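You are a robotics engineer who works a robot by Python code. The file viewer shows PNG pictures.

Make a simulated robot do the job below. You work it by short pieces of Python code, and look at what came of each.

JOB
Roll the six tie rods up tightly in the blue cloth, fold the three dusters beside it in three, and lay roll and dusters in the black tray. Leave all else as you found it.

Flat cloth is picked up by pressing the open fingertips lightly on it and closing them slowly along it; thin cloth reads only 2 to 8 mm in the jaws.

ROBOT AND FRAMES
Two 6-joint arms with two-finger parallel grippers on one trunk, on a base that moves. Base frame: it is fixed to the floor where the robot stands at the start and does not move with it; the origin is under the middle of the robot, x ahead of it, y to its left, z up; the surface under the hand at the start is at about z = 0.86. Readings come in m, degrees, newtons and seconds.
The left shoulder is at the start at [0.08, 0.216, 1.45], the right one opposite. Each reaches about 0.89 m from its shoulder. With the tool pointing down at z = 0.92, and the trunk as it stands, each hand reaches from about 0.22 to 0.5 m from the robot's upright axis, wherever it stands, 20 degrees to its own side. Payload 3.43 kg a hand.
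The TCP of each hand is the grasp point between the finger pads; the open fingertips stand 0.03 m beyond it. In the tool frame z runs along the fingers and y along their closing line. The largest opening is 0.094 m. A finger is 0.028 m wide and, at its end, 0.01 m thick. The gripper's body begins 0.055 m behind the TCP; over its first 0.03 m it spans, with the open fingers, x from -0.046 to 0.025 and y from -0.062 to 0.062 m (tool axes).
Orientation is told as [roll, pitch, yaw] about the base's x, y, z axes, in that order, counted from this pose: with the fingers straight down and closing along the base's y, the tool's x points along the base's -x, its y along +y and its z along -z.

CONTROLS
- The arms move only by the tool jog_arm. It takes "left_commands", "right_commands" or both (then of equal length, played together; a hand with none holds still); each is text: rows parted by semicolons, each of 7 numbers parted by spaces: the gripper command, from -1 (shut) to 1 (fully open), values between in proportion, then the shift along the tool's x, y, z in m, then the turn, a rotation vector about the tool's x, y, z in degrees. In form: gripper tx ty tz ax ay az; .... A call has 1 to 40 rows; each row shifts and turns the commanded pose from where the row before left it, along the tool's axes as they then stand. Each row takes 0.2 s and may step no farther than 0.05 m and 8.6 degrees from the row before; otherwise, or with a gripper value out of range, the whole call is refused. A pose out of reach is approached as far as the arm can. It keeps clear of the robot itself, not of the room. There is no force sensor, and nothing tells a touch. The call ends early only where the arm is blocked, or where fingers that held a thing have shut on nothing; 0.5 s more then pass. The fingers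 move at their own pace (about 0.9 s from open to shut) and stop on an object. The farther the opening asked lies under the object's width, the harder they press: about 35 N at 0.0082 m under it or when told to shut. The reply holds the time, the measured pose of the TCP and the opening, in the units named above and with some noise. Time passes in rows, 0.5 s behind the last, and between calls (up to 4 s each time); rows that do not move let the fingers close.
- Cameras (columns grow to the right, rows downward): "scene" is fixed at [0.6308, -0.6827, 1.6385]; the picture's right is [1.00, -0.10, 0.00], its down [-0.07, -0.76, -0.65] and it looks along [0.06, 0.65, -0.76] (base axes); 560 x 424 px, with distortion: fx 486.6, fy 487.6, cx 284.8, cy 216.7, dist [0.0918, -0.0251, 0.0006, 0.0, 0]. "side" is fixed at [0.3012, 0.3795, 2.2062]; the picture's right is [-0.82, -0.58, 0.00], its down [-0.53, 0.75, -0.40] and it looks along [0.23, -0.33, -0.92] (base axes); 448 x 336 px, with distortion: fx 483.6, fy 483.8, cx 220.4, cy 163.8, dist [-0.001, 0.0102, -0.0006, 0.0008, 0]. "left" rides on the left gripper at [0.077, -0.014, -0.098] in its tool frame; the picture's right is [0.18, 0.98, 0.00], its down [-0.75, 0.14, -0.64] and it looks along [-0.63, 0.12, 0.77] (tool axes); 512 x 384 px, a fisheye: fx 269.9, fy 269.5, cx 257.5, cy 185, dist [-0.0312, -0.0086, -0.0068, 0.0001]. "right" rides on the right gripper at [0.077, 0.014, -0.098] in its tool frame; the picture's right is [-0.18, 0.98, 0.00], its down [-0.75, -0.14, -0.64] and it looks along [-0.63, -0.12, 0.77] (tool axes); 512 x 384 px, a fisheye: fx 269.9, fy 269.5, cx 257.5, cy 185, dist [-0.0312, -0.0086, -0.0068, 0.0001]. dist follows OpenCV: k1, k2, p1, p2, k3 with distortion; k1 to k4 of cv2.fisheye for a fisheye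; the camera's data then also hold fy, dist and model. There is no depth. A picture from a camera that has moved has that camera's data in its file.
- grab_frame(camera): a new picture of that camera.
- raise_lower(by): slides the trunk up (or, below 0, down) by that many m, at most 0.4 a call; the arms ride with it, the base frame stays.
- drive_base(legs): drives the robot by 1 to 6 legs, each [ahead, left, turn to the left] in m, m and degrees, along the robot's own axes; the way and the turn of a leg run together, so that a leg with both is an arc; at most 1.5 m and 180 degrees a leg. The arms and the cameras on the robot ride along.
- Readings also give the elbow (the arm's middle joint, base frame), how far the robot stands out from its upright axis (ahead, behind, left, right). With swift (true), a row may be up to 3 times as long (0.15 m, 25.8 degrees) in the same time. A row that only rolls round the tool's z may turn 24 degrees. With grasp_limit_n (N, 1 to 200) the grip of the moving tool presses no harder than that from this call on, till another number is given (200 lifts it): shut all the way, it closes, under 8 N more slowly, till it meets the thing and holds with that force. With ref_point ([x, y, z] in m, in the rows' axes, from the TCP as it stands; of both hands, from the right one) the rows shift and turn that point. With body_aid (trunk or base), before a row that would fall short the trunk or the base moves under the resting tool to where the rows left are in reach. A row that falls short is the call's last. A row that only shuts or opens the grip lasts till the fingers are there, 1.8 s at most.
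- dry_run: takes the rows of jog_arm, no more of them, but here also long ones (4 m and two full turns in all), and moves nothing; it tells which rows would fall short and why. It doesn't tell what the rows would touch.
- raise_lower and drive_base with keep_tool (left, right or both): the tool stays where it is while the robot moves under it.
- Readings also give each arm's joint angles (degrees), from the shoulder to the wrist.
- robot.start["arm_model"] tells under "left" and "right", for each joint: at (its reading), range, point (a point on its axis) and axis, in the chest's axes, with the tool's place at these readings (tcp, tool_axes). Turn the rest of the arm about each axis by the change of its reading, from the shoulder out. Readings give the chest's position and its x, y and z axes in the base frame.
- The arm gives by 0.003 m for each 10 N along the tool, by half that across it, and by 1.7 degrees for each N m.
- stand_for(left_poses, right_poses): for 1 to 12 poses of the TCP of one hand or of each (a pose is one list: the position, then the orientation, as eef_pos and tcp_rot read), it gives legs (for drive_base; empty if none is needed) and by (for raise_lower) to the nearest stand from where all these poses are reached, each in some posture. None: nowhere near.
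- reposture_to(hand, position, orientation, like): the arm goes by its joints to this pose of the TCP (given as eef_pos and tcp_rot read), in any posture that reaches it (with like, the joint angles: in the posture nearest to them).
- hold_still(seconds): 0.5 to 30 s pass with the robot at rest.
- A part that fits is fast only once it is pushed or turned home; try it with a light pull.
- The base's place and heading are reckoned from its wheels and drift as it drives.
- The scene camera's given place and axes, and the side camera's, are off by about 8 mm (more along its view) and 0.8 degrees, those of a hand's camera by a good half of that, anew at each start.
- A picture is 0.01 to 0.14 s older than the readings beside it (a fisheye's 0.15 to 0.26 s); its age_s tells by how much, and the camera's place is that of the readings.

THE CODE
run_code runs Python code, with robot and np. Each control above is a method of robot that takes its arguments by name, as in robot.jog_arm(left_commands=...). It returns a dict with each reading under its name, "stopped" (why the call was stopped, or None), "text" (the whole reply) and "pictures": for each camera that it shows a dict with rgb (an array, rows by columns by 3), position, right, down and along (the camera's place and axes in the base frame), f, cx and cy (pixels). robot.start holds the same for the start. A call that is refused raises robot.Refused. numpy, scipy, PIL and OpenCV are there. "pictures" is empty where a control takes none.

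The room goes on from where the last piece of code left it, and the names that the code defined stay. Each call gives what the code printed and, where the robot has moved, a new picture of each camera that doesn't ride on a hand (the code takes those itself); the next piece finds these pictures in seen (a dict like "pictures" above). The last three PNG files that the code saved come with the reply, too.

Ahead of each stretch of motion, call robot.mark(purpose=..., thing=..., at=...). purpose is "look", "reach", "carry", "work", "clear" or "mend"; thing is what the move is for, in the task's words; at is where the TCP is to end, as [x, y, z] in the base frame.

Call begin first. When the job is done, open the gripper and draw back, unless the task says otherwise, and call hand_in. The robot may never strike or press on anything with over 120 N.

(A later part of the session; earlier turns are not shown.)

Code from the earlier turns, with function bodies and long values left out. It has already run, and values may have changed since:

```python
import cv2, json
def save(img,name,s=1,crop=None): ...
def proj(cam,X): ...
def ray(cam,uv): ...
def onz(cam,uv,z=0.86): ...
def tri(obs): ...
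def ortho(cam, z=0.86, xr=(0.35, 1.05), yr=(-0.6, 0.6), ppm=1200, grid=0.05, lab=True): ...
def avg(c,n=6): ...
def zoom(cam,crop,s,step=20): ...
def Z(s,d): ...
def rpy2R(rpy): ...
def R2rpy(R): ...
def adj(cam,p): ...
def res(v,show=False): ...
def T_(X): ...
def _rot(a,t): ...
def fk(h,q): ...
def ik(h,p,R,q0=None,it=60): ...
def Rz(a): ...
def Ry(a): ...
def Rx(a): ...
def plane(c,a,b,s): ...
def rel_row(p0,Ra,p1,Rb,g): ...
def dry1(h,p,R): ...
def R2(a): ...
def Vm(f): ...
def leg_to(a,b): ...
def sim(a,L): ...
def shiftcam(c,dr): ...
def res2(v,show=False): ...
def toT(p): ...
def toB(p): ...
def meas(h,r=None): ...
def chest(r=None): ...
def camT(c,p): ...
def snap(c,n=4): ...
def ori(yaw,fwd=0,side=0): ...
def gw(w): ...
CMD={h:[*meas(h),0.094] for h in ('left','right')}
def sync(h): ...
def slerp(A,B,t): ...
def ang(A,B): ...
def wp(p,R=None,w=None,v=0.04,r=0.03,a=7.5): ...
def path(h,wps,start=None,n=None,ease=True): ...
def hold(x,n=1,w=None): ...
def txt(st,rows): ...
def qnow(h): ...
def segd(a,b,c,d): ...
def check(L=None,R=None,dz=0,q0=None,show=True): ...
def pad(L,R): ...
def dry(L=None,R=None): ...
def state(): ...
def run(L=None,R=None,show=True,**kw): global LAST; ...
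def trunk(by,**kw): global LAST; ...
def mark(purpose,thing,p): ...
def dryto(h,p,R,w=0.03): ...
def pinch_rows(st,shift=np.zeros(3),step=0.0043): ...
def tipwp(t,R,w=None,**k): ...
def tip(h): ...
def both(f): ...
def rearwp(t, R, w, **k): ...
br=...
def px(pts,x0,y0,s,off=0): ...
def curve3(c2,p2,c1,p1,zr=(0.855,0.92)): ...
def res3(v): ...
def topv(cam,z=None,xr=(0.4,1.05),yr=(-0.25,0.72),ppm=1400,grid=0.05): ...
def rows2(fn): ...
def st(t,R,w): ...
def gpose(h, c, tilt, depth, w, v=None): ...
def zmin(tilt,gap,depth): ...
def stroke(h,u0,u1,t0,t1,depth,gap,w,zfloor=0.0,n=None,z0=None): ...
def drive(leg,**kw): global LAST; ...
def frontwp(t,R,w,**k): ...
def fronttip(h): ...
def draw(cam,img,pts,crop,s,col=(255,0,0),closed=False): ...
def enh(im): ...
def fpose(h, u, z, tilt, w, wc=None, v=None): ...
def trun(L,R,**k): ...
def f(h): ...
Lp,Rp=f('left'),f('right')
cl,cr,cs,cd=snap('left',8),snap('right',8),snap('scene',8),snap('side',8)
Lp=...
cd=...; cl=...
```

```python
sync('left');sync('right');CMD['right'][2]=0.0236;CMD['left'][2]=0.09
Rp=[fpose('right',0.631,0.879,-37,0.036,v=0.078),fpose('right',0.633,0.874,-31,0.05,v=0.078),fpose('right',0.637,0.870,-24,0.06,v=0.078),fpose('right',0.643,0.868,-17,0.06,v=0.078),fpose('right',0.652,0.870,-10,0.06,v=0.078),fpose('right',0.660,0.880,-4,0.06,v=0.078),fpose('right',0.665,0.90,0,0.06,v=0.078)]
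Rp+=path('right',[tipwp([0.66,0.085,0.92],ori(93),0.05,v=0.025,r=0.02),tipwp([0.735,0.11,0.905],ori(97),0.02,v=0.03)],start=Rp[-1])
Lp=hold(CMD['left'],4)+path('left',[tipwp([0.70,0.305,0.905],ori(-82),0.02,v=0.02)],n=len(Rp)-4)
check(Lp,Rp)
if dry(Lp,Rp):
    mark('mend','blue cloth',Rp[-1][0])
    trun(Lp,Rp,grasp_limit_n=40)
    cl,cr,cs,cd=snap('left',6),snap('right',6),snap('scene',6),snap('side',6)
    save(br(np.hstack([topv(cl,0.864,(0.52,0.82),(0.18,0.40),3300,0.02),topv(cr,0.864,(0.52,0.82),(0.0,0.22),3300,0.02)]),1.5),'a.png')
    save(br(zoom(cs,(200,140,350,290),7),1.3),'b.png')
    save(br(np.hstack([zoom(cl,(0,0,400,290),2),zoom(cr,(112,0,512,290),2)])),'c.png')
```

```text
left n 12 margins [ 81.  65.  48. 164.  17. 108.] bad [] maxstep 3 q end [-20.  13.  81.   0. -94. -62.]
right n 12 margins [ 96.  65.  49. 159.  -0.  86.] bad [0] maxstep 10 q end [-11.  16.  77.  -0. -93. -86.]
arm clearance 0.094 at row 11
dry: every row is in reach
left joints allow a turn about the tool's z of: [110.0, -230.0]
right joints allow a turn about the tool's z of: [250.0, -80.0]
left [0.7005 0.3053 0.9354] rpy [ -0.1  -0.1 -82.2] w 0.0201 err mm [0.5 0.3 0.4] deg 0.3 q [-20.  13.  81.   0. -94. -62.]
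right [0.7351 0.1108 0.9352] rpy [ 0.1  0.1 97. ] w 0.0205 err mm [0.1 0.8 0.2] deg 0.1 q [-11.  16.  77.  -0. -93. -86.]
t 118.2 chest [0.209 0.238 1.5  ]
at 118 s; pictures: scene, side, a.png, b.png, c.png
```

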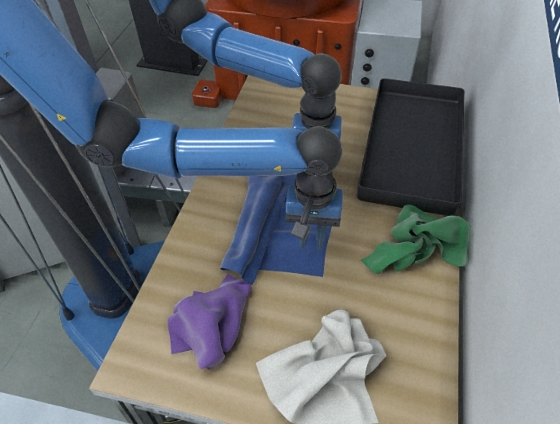

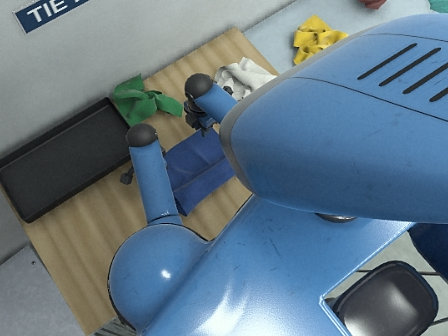

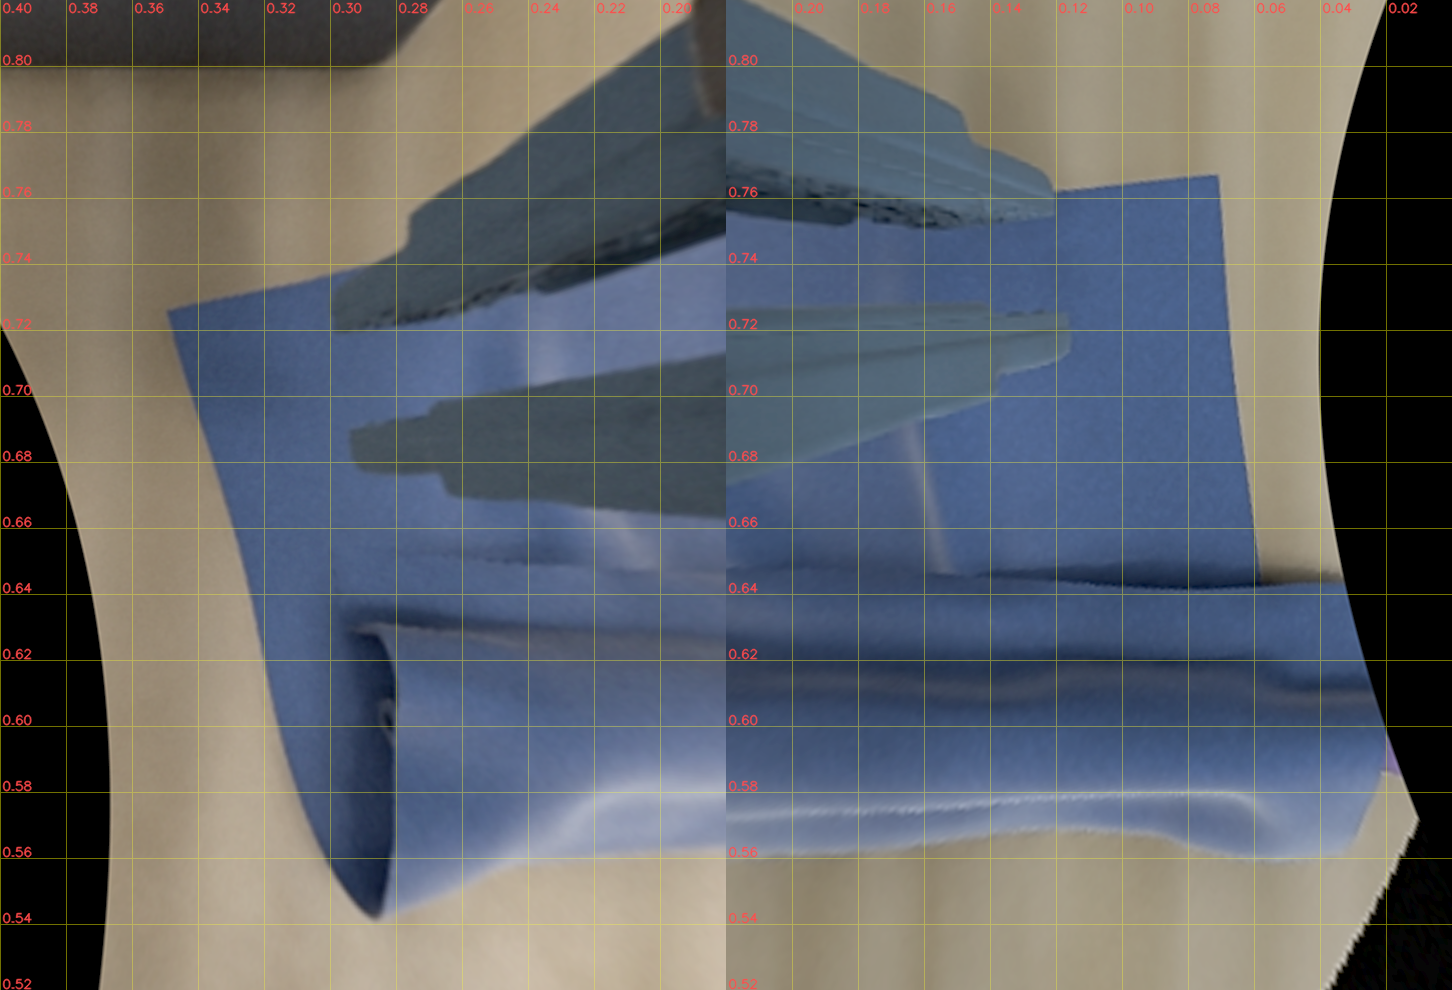

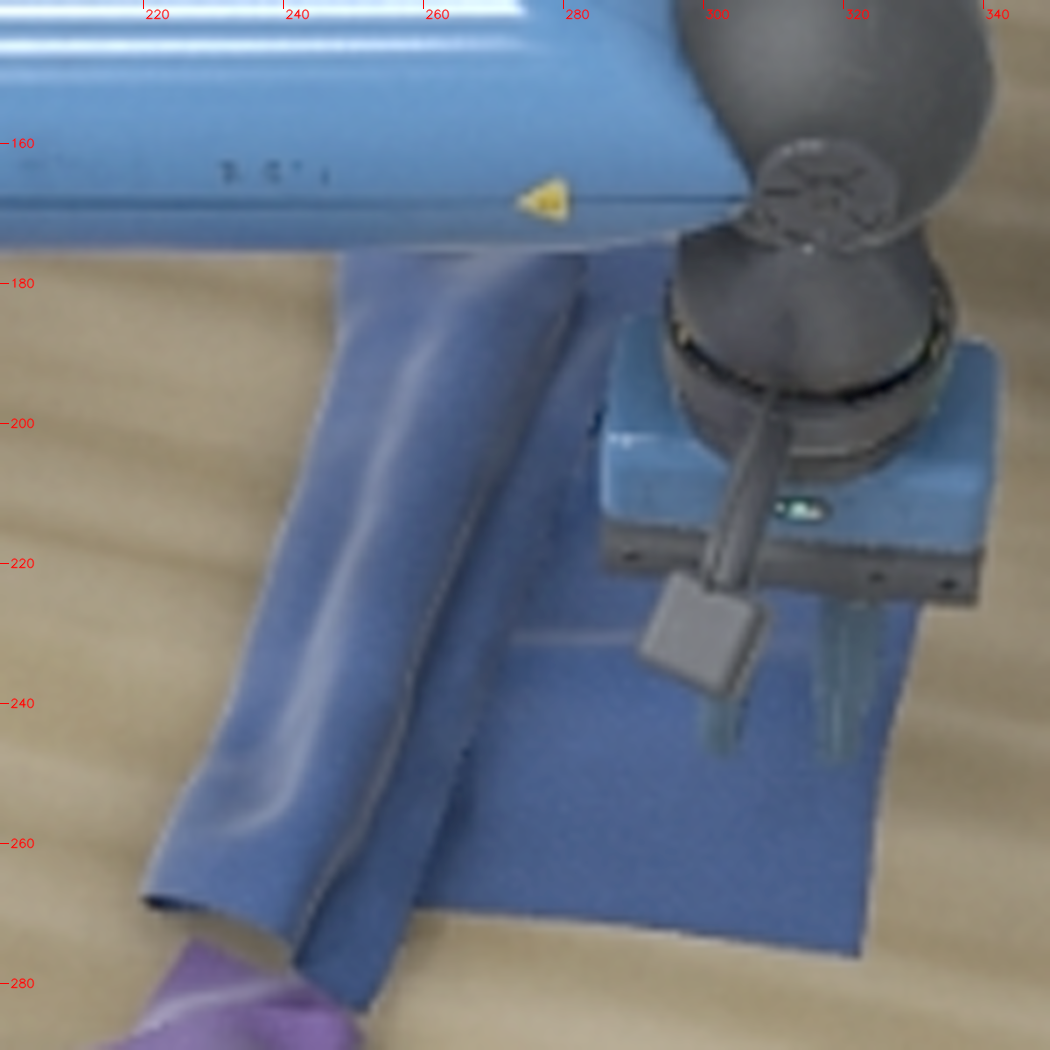

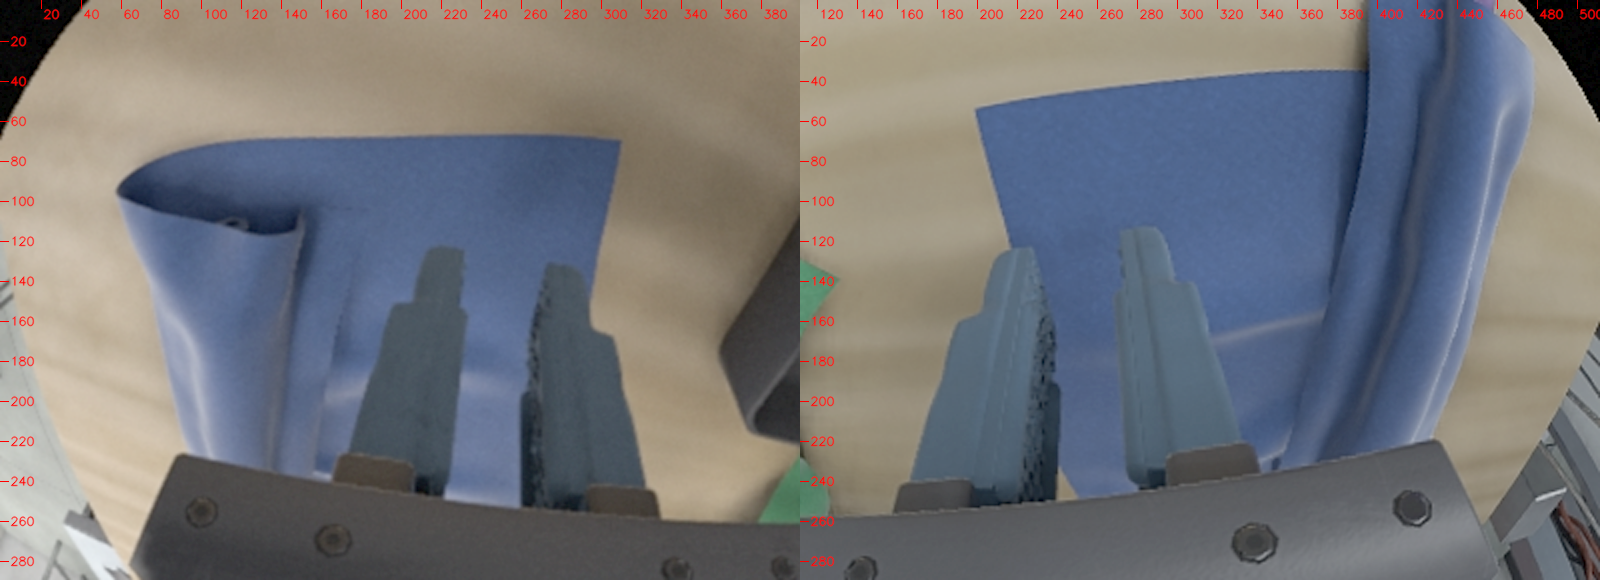

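```python
Lp=path('left',[tipwp([0.706,0.314,0.872],ori(-80),0.012,v=0.02,r=0.003),tipwp([0.706,0.314,0.8585],v=0.008,R=ori(-80))])
Rp=path('right',[tipwp([0.74,0.105,0.872],ori(96),0.012,v=0.02,r=0.003),tipwp([0.74,0.105,0.8585],v=0.008,R=ori(96))],n=len(Lp))
L2=path('left',[tipwp([0.758,0.348,0.8585],ori(-90),v=0.012)],start=Lp[-1])
R2_=path('right',[tipwp([0.760,0.135,0.8585],ori(90),v=0.012)],start=Rp[-1],n=len(L2))
L3=path('left',[tipwp([0.757,0.348,0.885],ori(-90),v=0.02,r=0.015),tipwp([0.68,0.335,0.915],ori(-90),0.04,v=0.035)],start=L2[-1])
R3=path('right',[tipwp([0.759,0.135,0.885],ori(90),v=0.02,r=0.015),tipwp([0.68,0.11,0.915],ori(90),0.04,v=0.035)],start=R2_[-1],n=len(L3))
Lp=Lp+hold(Lp[-1])+L2+hold(L2[-1])+L3;Rp=Rp+hold(Rp[-1])+R2_+hold(R2_[-1])+R3
check(Lp,Rp)
def look2(xr=(0.44,0.82),yl=(0.18,0.42),yr=(0.02,0.26),z=0.864,ppm=2800):
    global cl,cr,cs,cd
    cl,cr,cs,cd=snap('left',6),snap('right',6),snap('scene',6),snap('side',6)
    save(br(np.hstack([topv(cl,z,xr,yl,ppm,0.02),topv(cr,z,xr,yr,ppm,0.02)]),1.5),'a.png')
    save(br(zoom(cs,(170,130,370,290),5),1.3),'b.png')
    save(br(np.hstack([zoom(cl,(30,0,430,290),2),zoom(cr,(82,0,482,290),2)])),'c.png')
if dry(Lp,Rp):
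    mark('mend','blue cloth',R2_[-1][0])
    trun(Lp,Rp)
    look2()
```

```text
left n 19 margins [ 87.  74.  56. 164.  18.  95.] bad [] maxstep 9 q end [-17.   8.  89.   0. -97. -73.]
right n 19 margins [ 94.  73.  56. 164.  17.  86.] bad [] maxstep 10 q end [-12.   7.  91.   0. -98. -77.]
arm clearance 0.098 at row 0
dry: every row is in reach
left joints allow a turn about the tool's z of: [90.0, -240.0]
right joints allow a turn about the tool's z of: [250.0, -90.0]
left [0.6804 0.3351 0.9447] rpy [  0.    0.  -89.8] w 0.0403 err mm [ 0.4  0.1 -0.3] deg 0.2 q [-17.   8.  89.   0. -97. -73.]
right [0.6802 0.1108 0.9449] rpy [-0.1  0.3 90.2] w 0.0403 err mm [ 0.2  0.8 -0.1] deg 0.4 q [-13.   7.  91.  -0. -98. -77.]
t 122.5 chest [0.21  0.239 1.5  ]
at 122 s; pictures: scene, side, a.png, b.png, c.png
```

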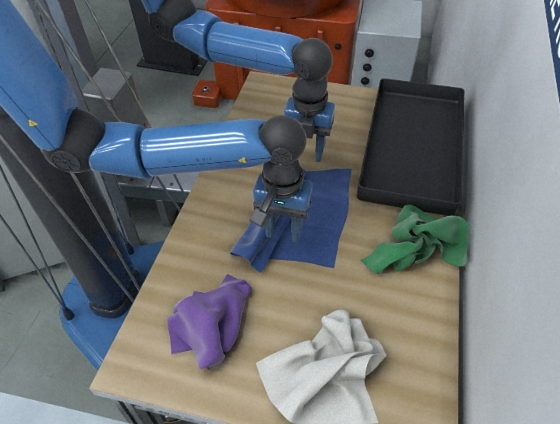

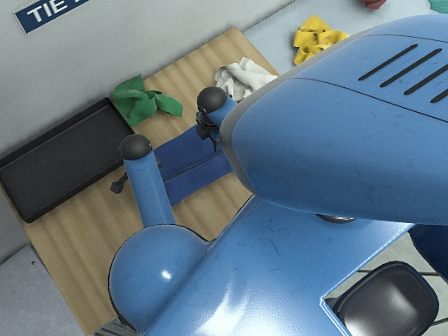

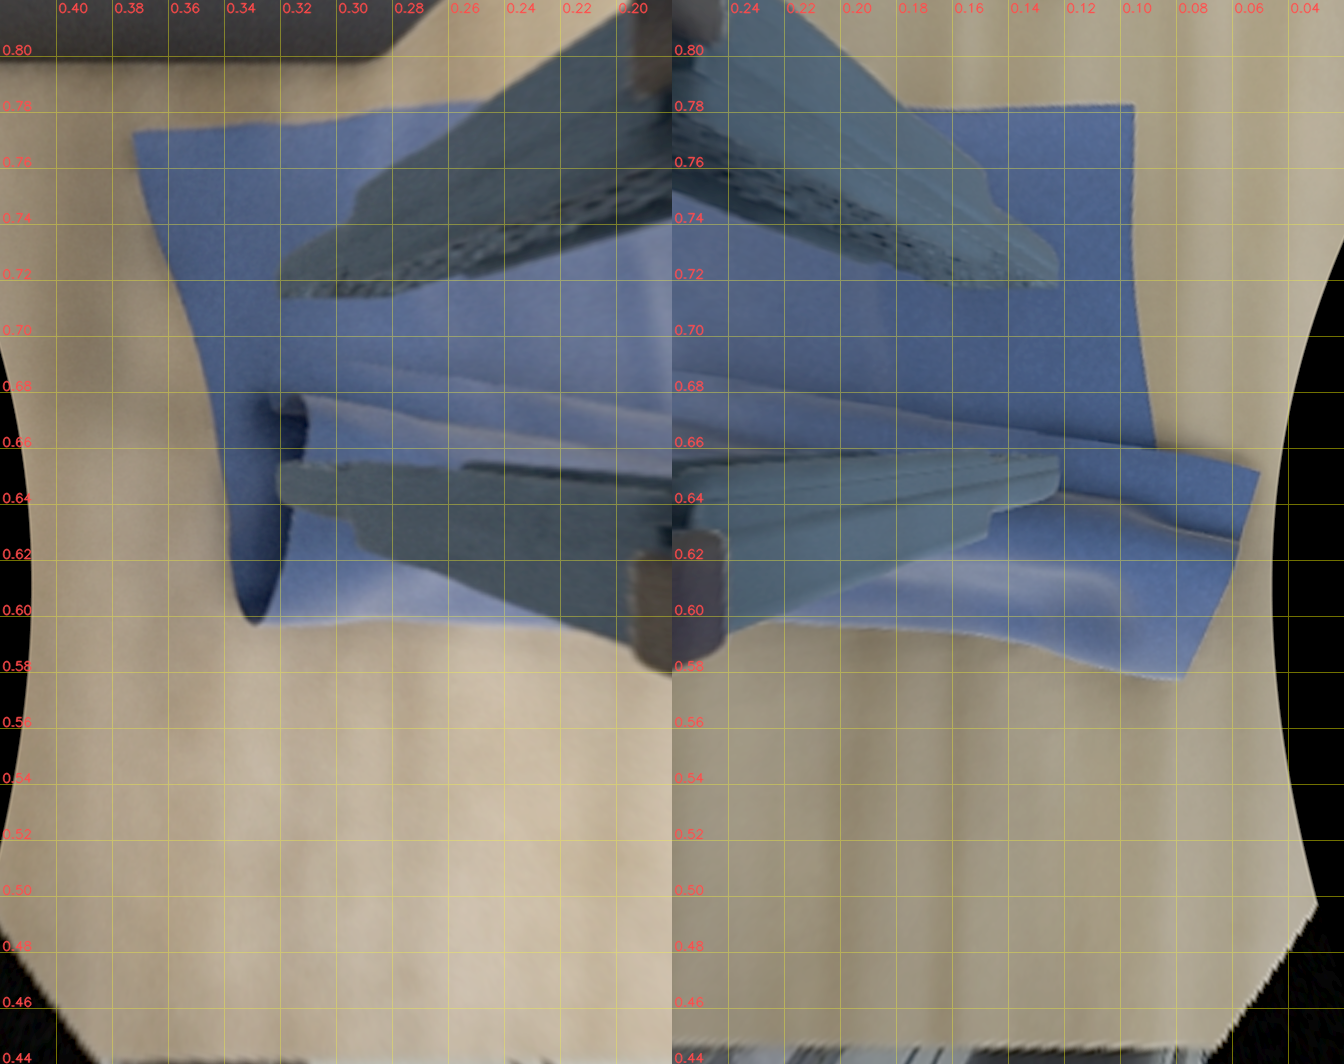

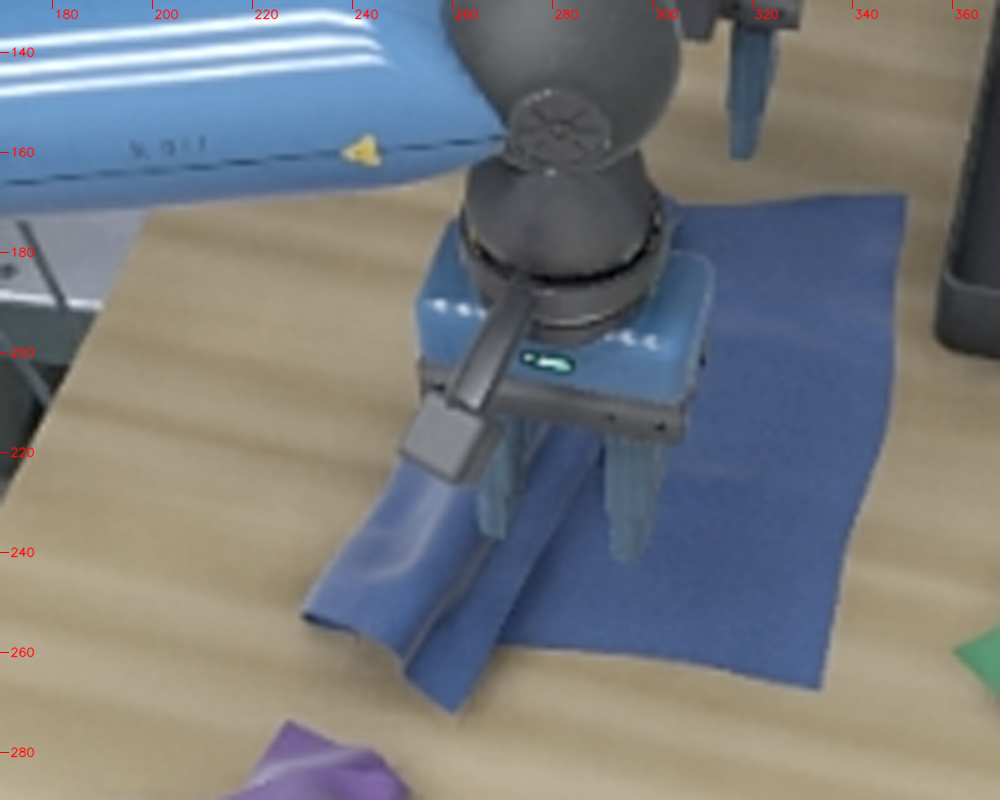

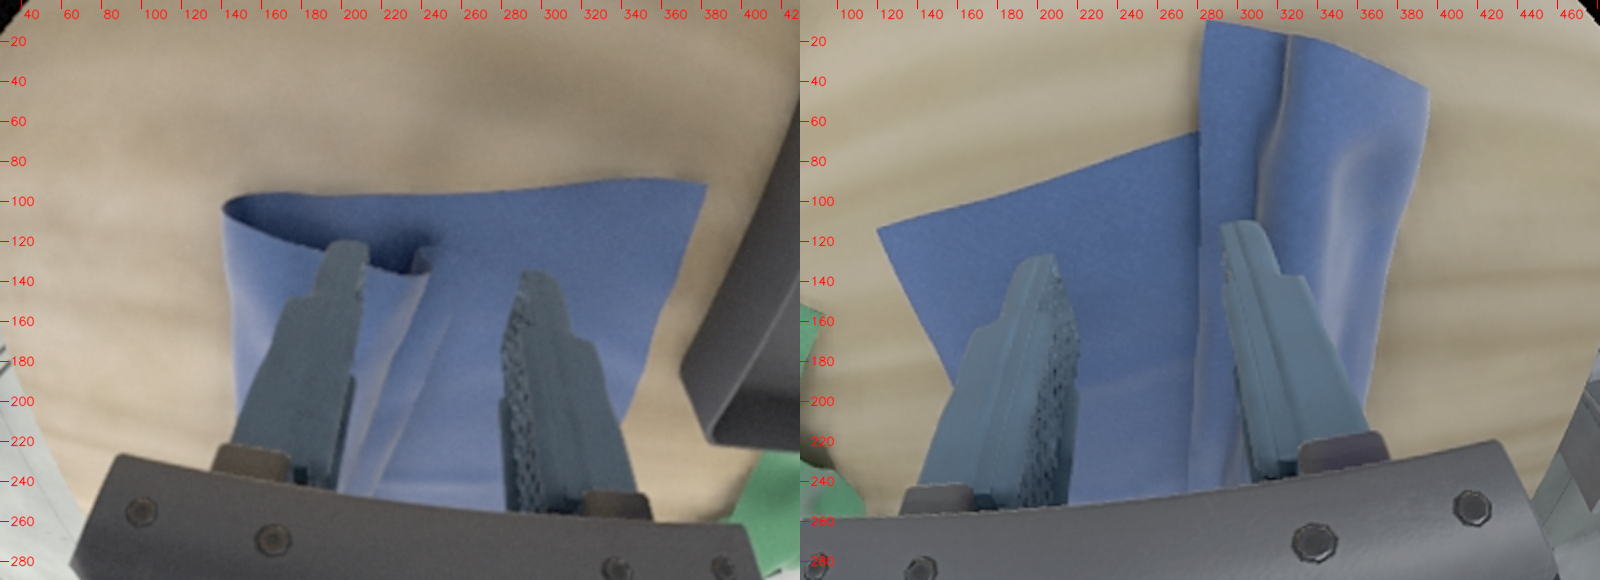

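```python
Lp=path('left',[tipwp([0.676,0.313,0.89],ori(-95),0.024,v=0.025,r=0.008),tipwp([0.676,0.313,0.8642],ori(-95),v=0.012)])
Rp=path('right',[tipwp([0.636,0.067,0.89],ori(82),0.028,v=0.025,r=0.008),tipwp([0.635,0.067,0.8595],ori(82),v=0.012)])
n=max(len(Lp),len(Rp))
Lp,Rp=pad(Lp,Rp)
Lp+=hold(Lp[-1],1);Rp+=hold(Rp[-1],1)
a=pinch_rows(Lp[-1],[-0.004,0,0]);b=pinch_rows(Rp[-1],[-0.004,0,0])
Lp+=a+hold(a[-1],2);Rp+=b+hold(b[-1],1)
check(Lp,Rp)
if dry(Lp,Rp):
    mark('mend','blue cloth',Rp[-1][0])
    trun(Lp,Rp,grasp_limit_n=20)
    look2()
```

```text
left n 15 margins [ 87.  74.  60. 164.  19.  97.] bad [] maxstep 3 q end [-20.   9.  79.  -0. -88. -75.]
right n 15 margins [ 95.  64.  52. 164.  18.  95.] bad [] maxstep 3 q end [ -7.  -2.  91.   0. -89. -75.]
arm clearance 0.121 at row 0
dry: every row is in reach
left joints allow a turn about the tool's z of: [90.0, -240.0]
right joints allow a turn about the tool's z of: [240.0, -90.0]
left [0.6724 0.3132 0.8943] rpy [ -0.1  -0.4 -95. ] w 0.0 err mm [0.4 0.2 0.1] deg 0.4 q [-20.   9.  79.   0. -88. -75.]
right [0.6325 0.0674 0.891 ] rpy [-0.3 -0.1 82.1] w 0.0 err mm [1.5 0.4 1.5] deg 0.3 q [ -7.  -2.  91.   0. -89. -75.]
t 127.0 chest [0.209 0.239 1.5  ]
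at 127 s; pictures: scene, side, a.png, b.png, c.png
```

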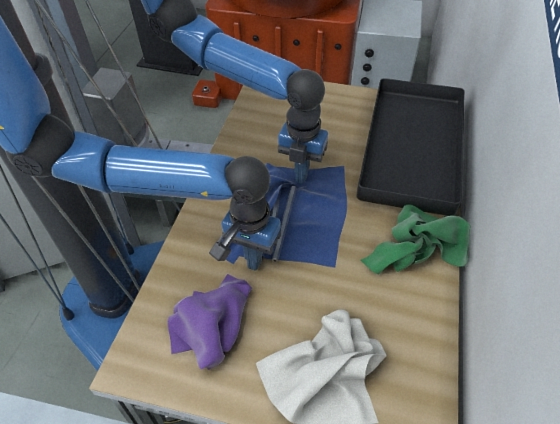

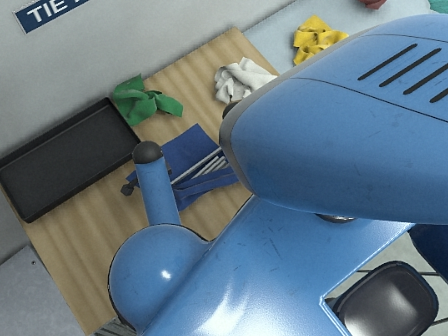

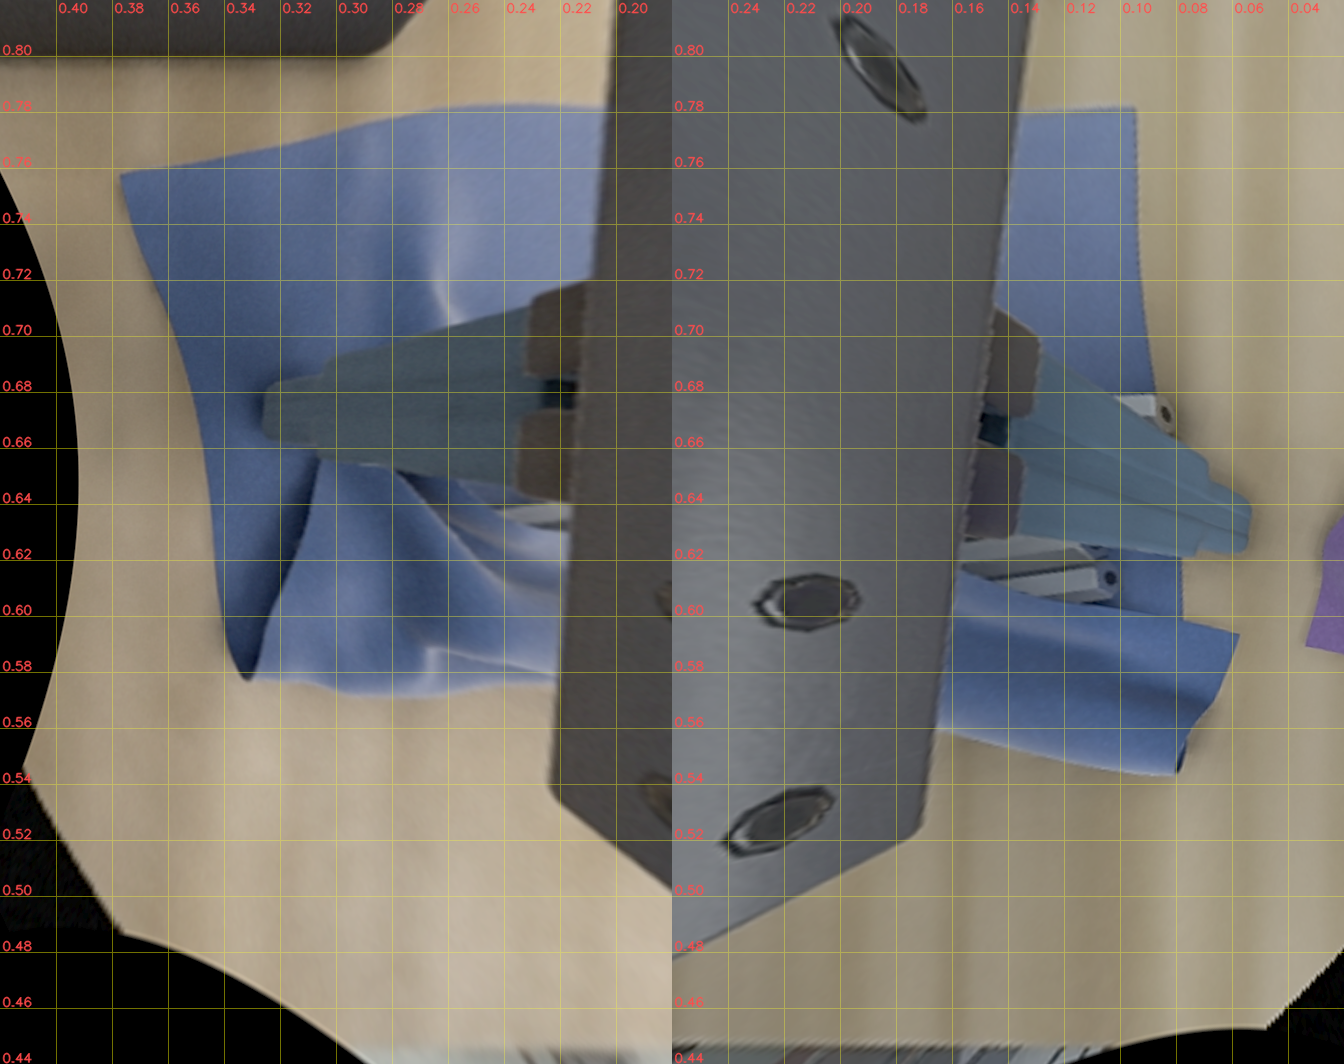

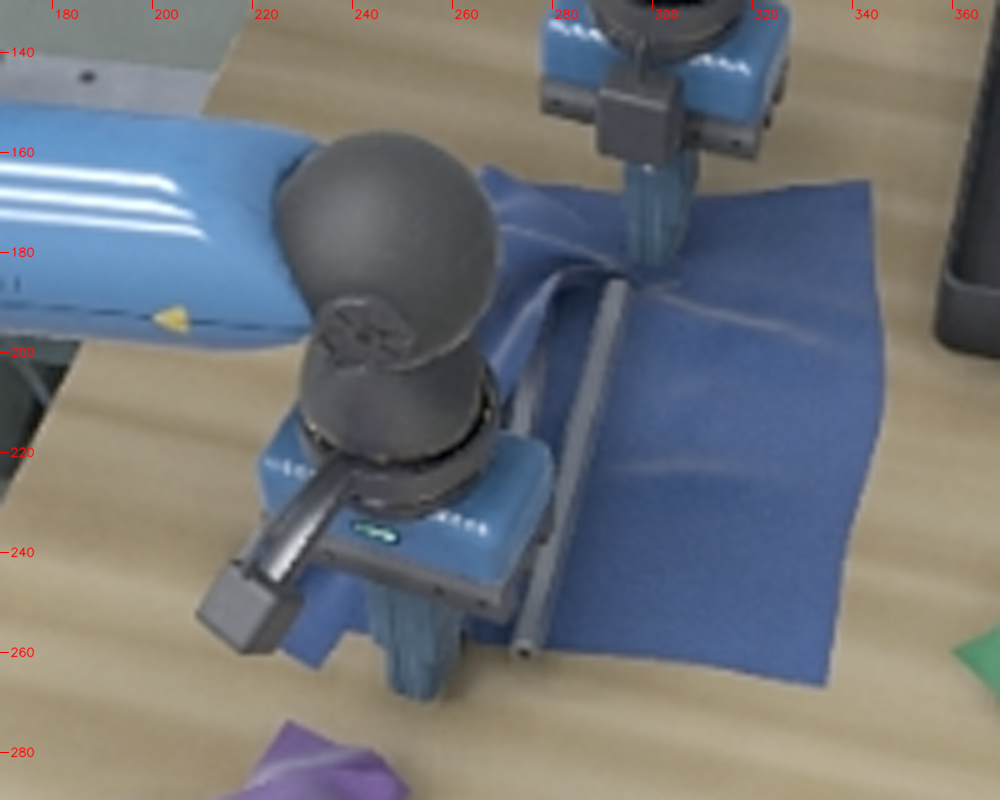

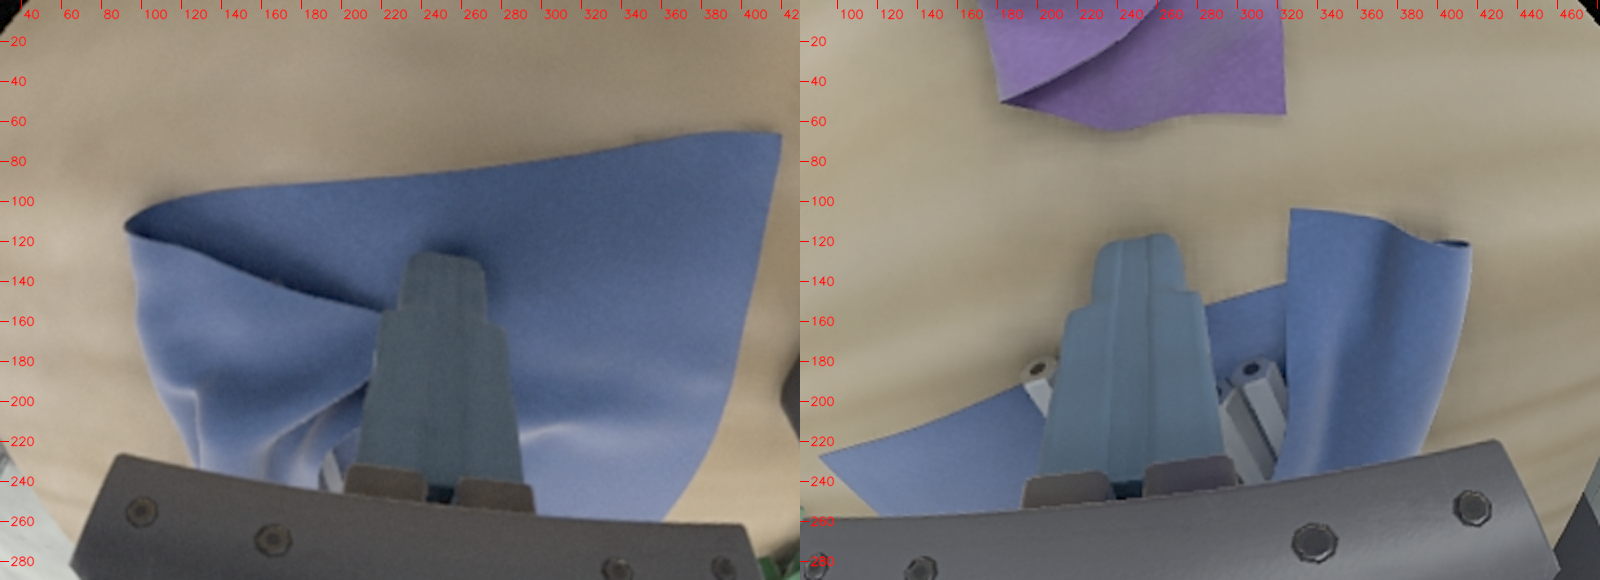

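```python
import inspect
state()
print(CMD)
```

```text
left [0.6724 0.3132 0.8943] rpy [ -0.1  -0.4 -95. ] w 0.0 err mm [0.4 0.2 0.1] deg 0.4 q [-20.   9.  79.   0. -88. -75.]
right [0.6325 0.0674 0.891 ] rpy [-0.3 -0.1 82.1] w 0.0 err mm [1.5 0.4 1.5] deg 0.3 q [ -7.  -2.  91.   0. -89. -75.]
t 127.0 chest [0.209 0.239 1.5  ]
{'left': [array([0.672 , 0.313 , 0.8942]), array([[ 0.08715574,  0.9961947 ,  0.        ],
       [ 0.9961947 , -0.08715574,  0.        ],
       [ 0.        ,  0.        , -1.        ]]), 0.0], 'right': [array([0.631 , 0.067 , 0.8895]), array([[-0.1391731 , -0.99026807,  0.        ],
       [-0.99026807,  0.1391731 ,  0.        ],
       [ 0.        ,  0.        , -1.        ]]), 0.0]}
at 127 s; pictures: none, as the robot has not moved
```

```python
cl=snap('left'); cr=snap('right'); cs=snap('scene')
save(br(cl['rgb'],0.7) if False else cl['rgb'],'a.png',2)
save(cr['rgb'],'b.png',2)
save(cs['rgb'],'c.png',3,(130,130,400,330))
```

```text
at 127 s; pictures: a.png, b.png, c.png
```

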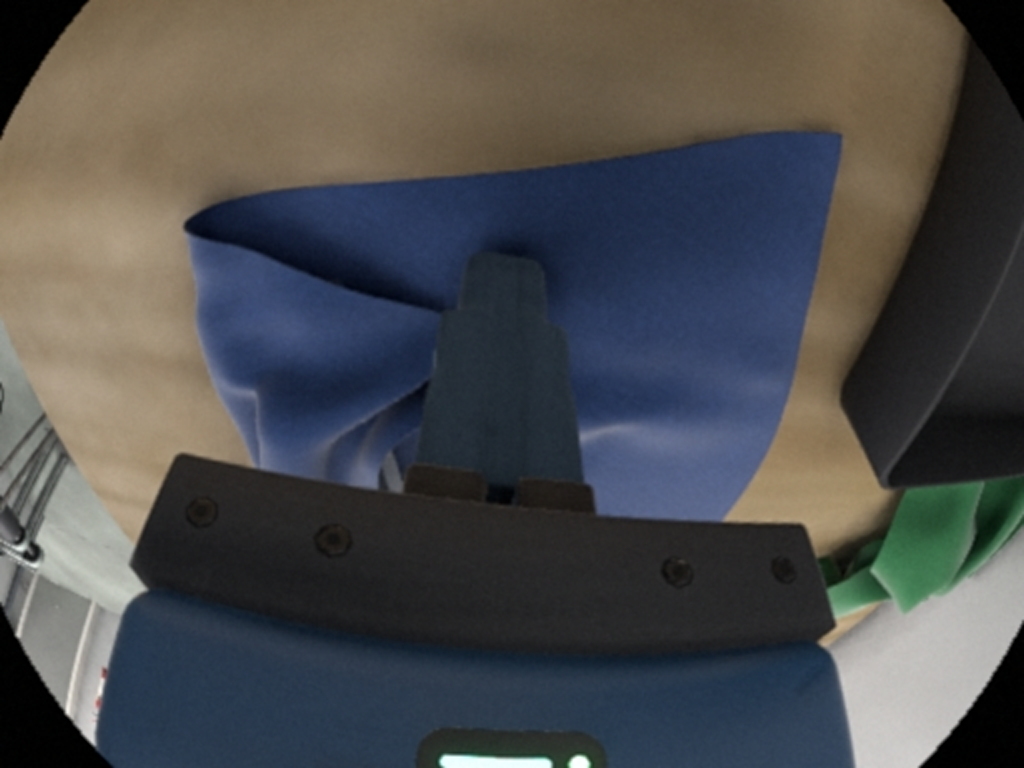

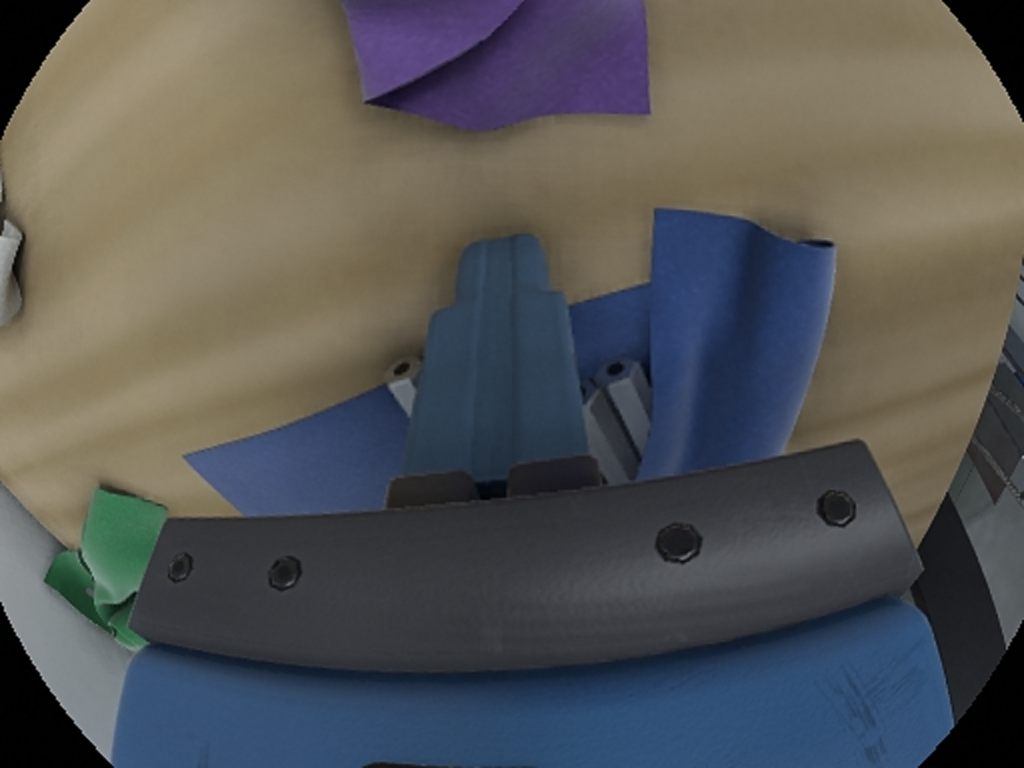

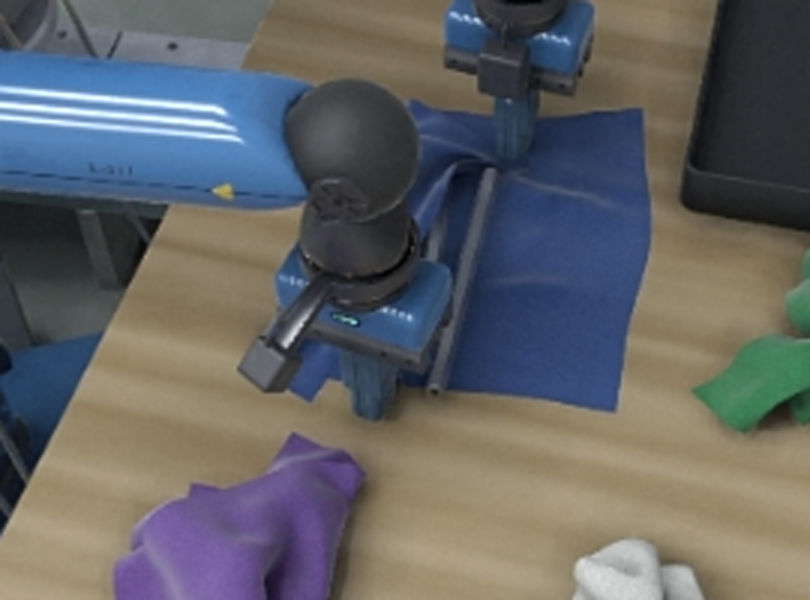

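```python
L=path('left',[wp([0.668,0.314,0.925],ori(-95),0.0,v=0.02),wp([0.625,0.322,0.94],ori(-93),0.0,v=0.025)])
R=path('right',[wp([0.631,0.067,0.93],ori(82),0.0,v=0.025),wp([0.645,0.10,0.985],ori(88),0.03,v=0.035)])
L,R=pad(L,R)
check(L,R)
mark('mend','blue cloth flap',[0.625,0.322,0.94])
run(L,R)
cl=snap('left'); cr=snap('right'); cs=snap('scene')
save(cl['rgb'],'a.png',2)
save(cr['rgb'],'b.png',2)
save(cs['rgb'],'c.png',3,(130,130,400,330))
```

```text
left n 5 margins [ 85.  67.  50. 164.  17.  97.] bad [] maxstep 5 q end [-22.   1.  97.  -0. -98. -72.]
right n 5 margins [ 95.  64.  43. 164.   9.  96.] bad [] maxstep 4 q end [ -12.    2.  104.    0. -106.  -76.]
arm clearance 0.123 at row 4
left joints allow a turn about the tool's z of: [100.0, -240.0]
right joints allow a turn about the tool's z of: [240.0, -90.0]
left [0.626  0.3225 0.9399] rpy [ -0.2  -0.1 -93. ] w 0.0 err mm [ 1.   0.5 -0.1] deg 0.2 q [-21.   1.  97.   0. -98. -72.]
right [0.6449 0.1007 0.985 ] rpy [-0.2  0.2 87.8] w 0.03 err mm [-0.1  0.7  0. ] deg 0.4 q [ -12.    2.  104.   -0. -106.  -75.]
t 128.5 chest [0.209 0.239 1.5  ]
at 128 s; pictures: scene, side, a.png, b.png, c.png
```

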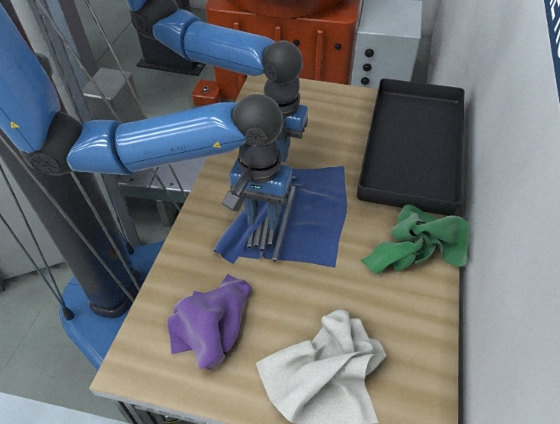

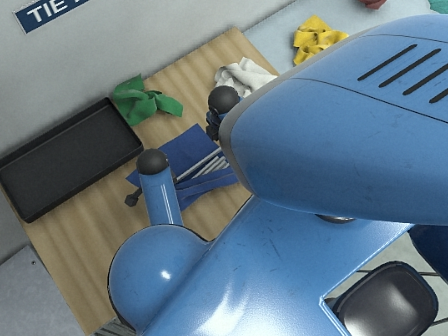

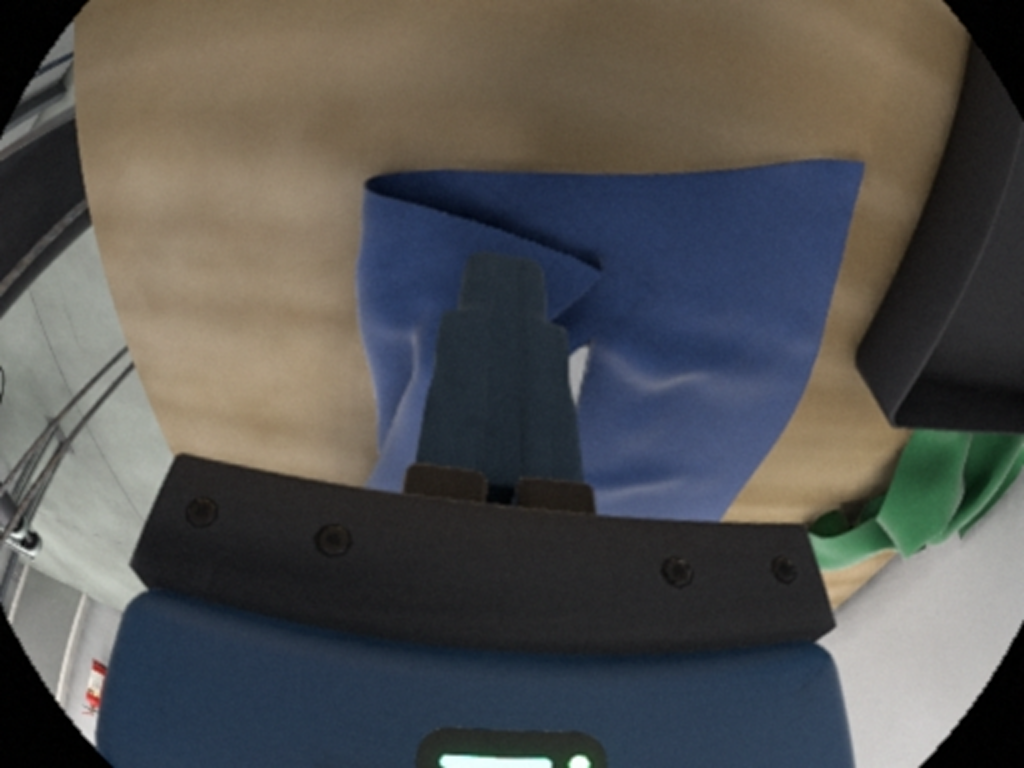

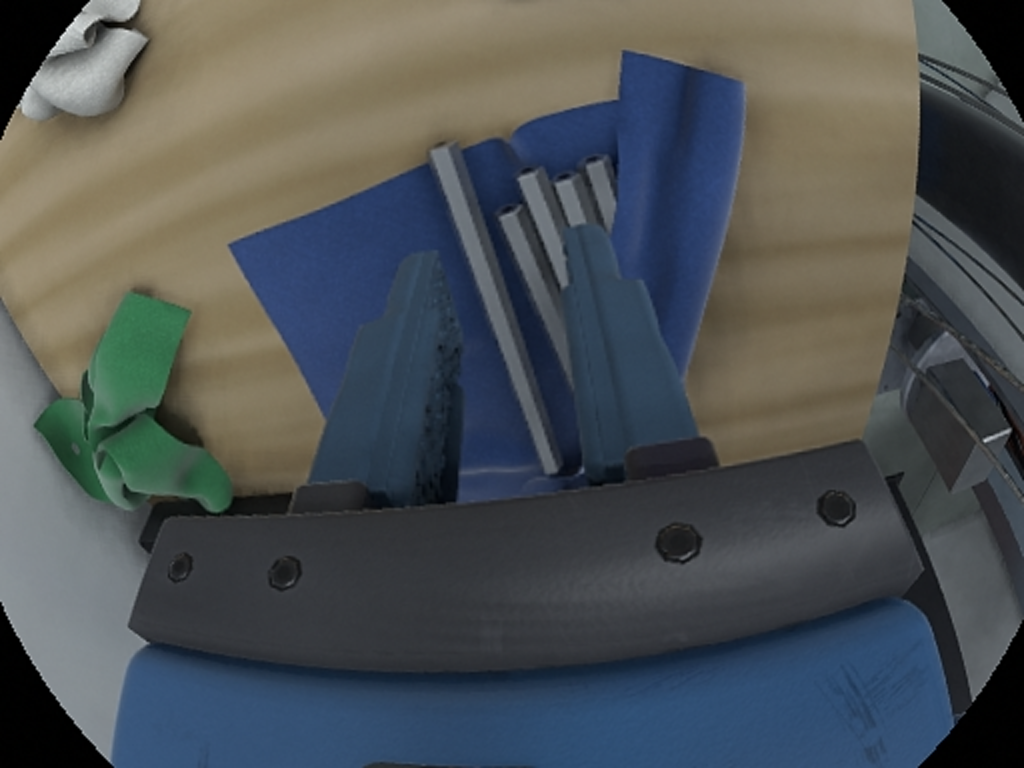

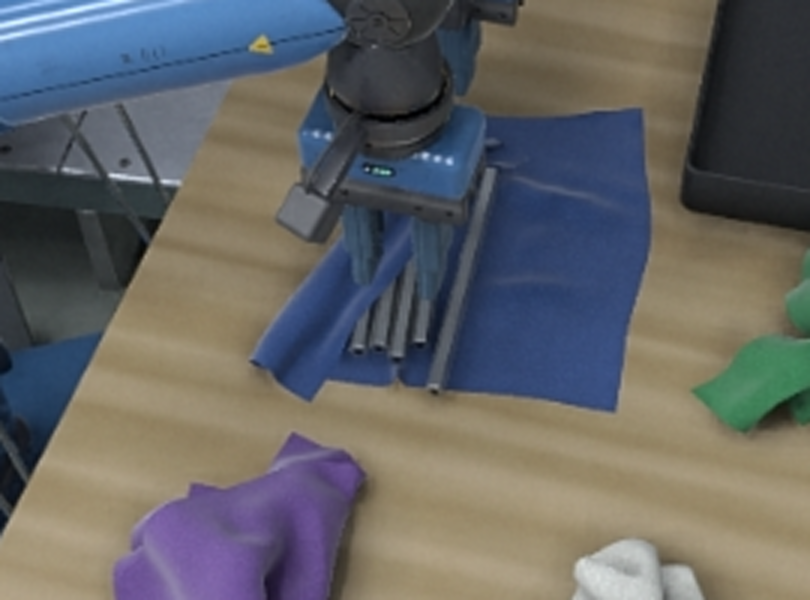

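```python
cd=snap('side')
a=topv(cl,0.863,(0.50,0.82),(0.18,0.42),2800,0.02); save(a,'a.png')
b=topv(cr,0.868,(0.50,0.82),(0.02,0.32),2800,0.02); save(b,'b.png')
c=topv(cd,0.868,(0.48,0.82),(0.02,0.42),2400,0.02); save(c,'c.png')
```

```text
at 128 s; pictures: a.png, b.png, c.png
```

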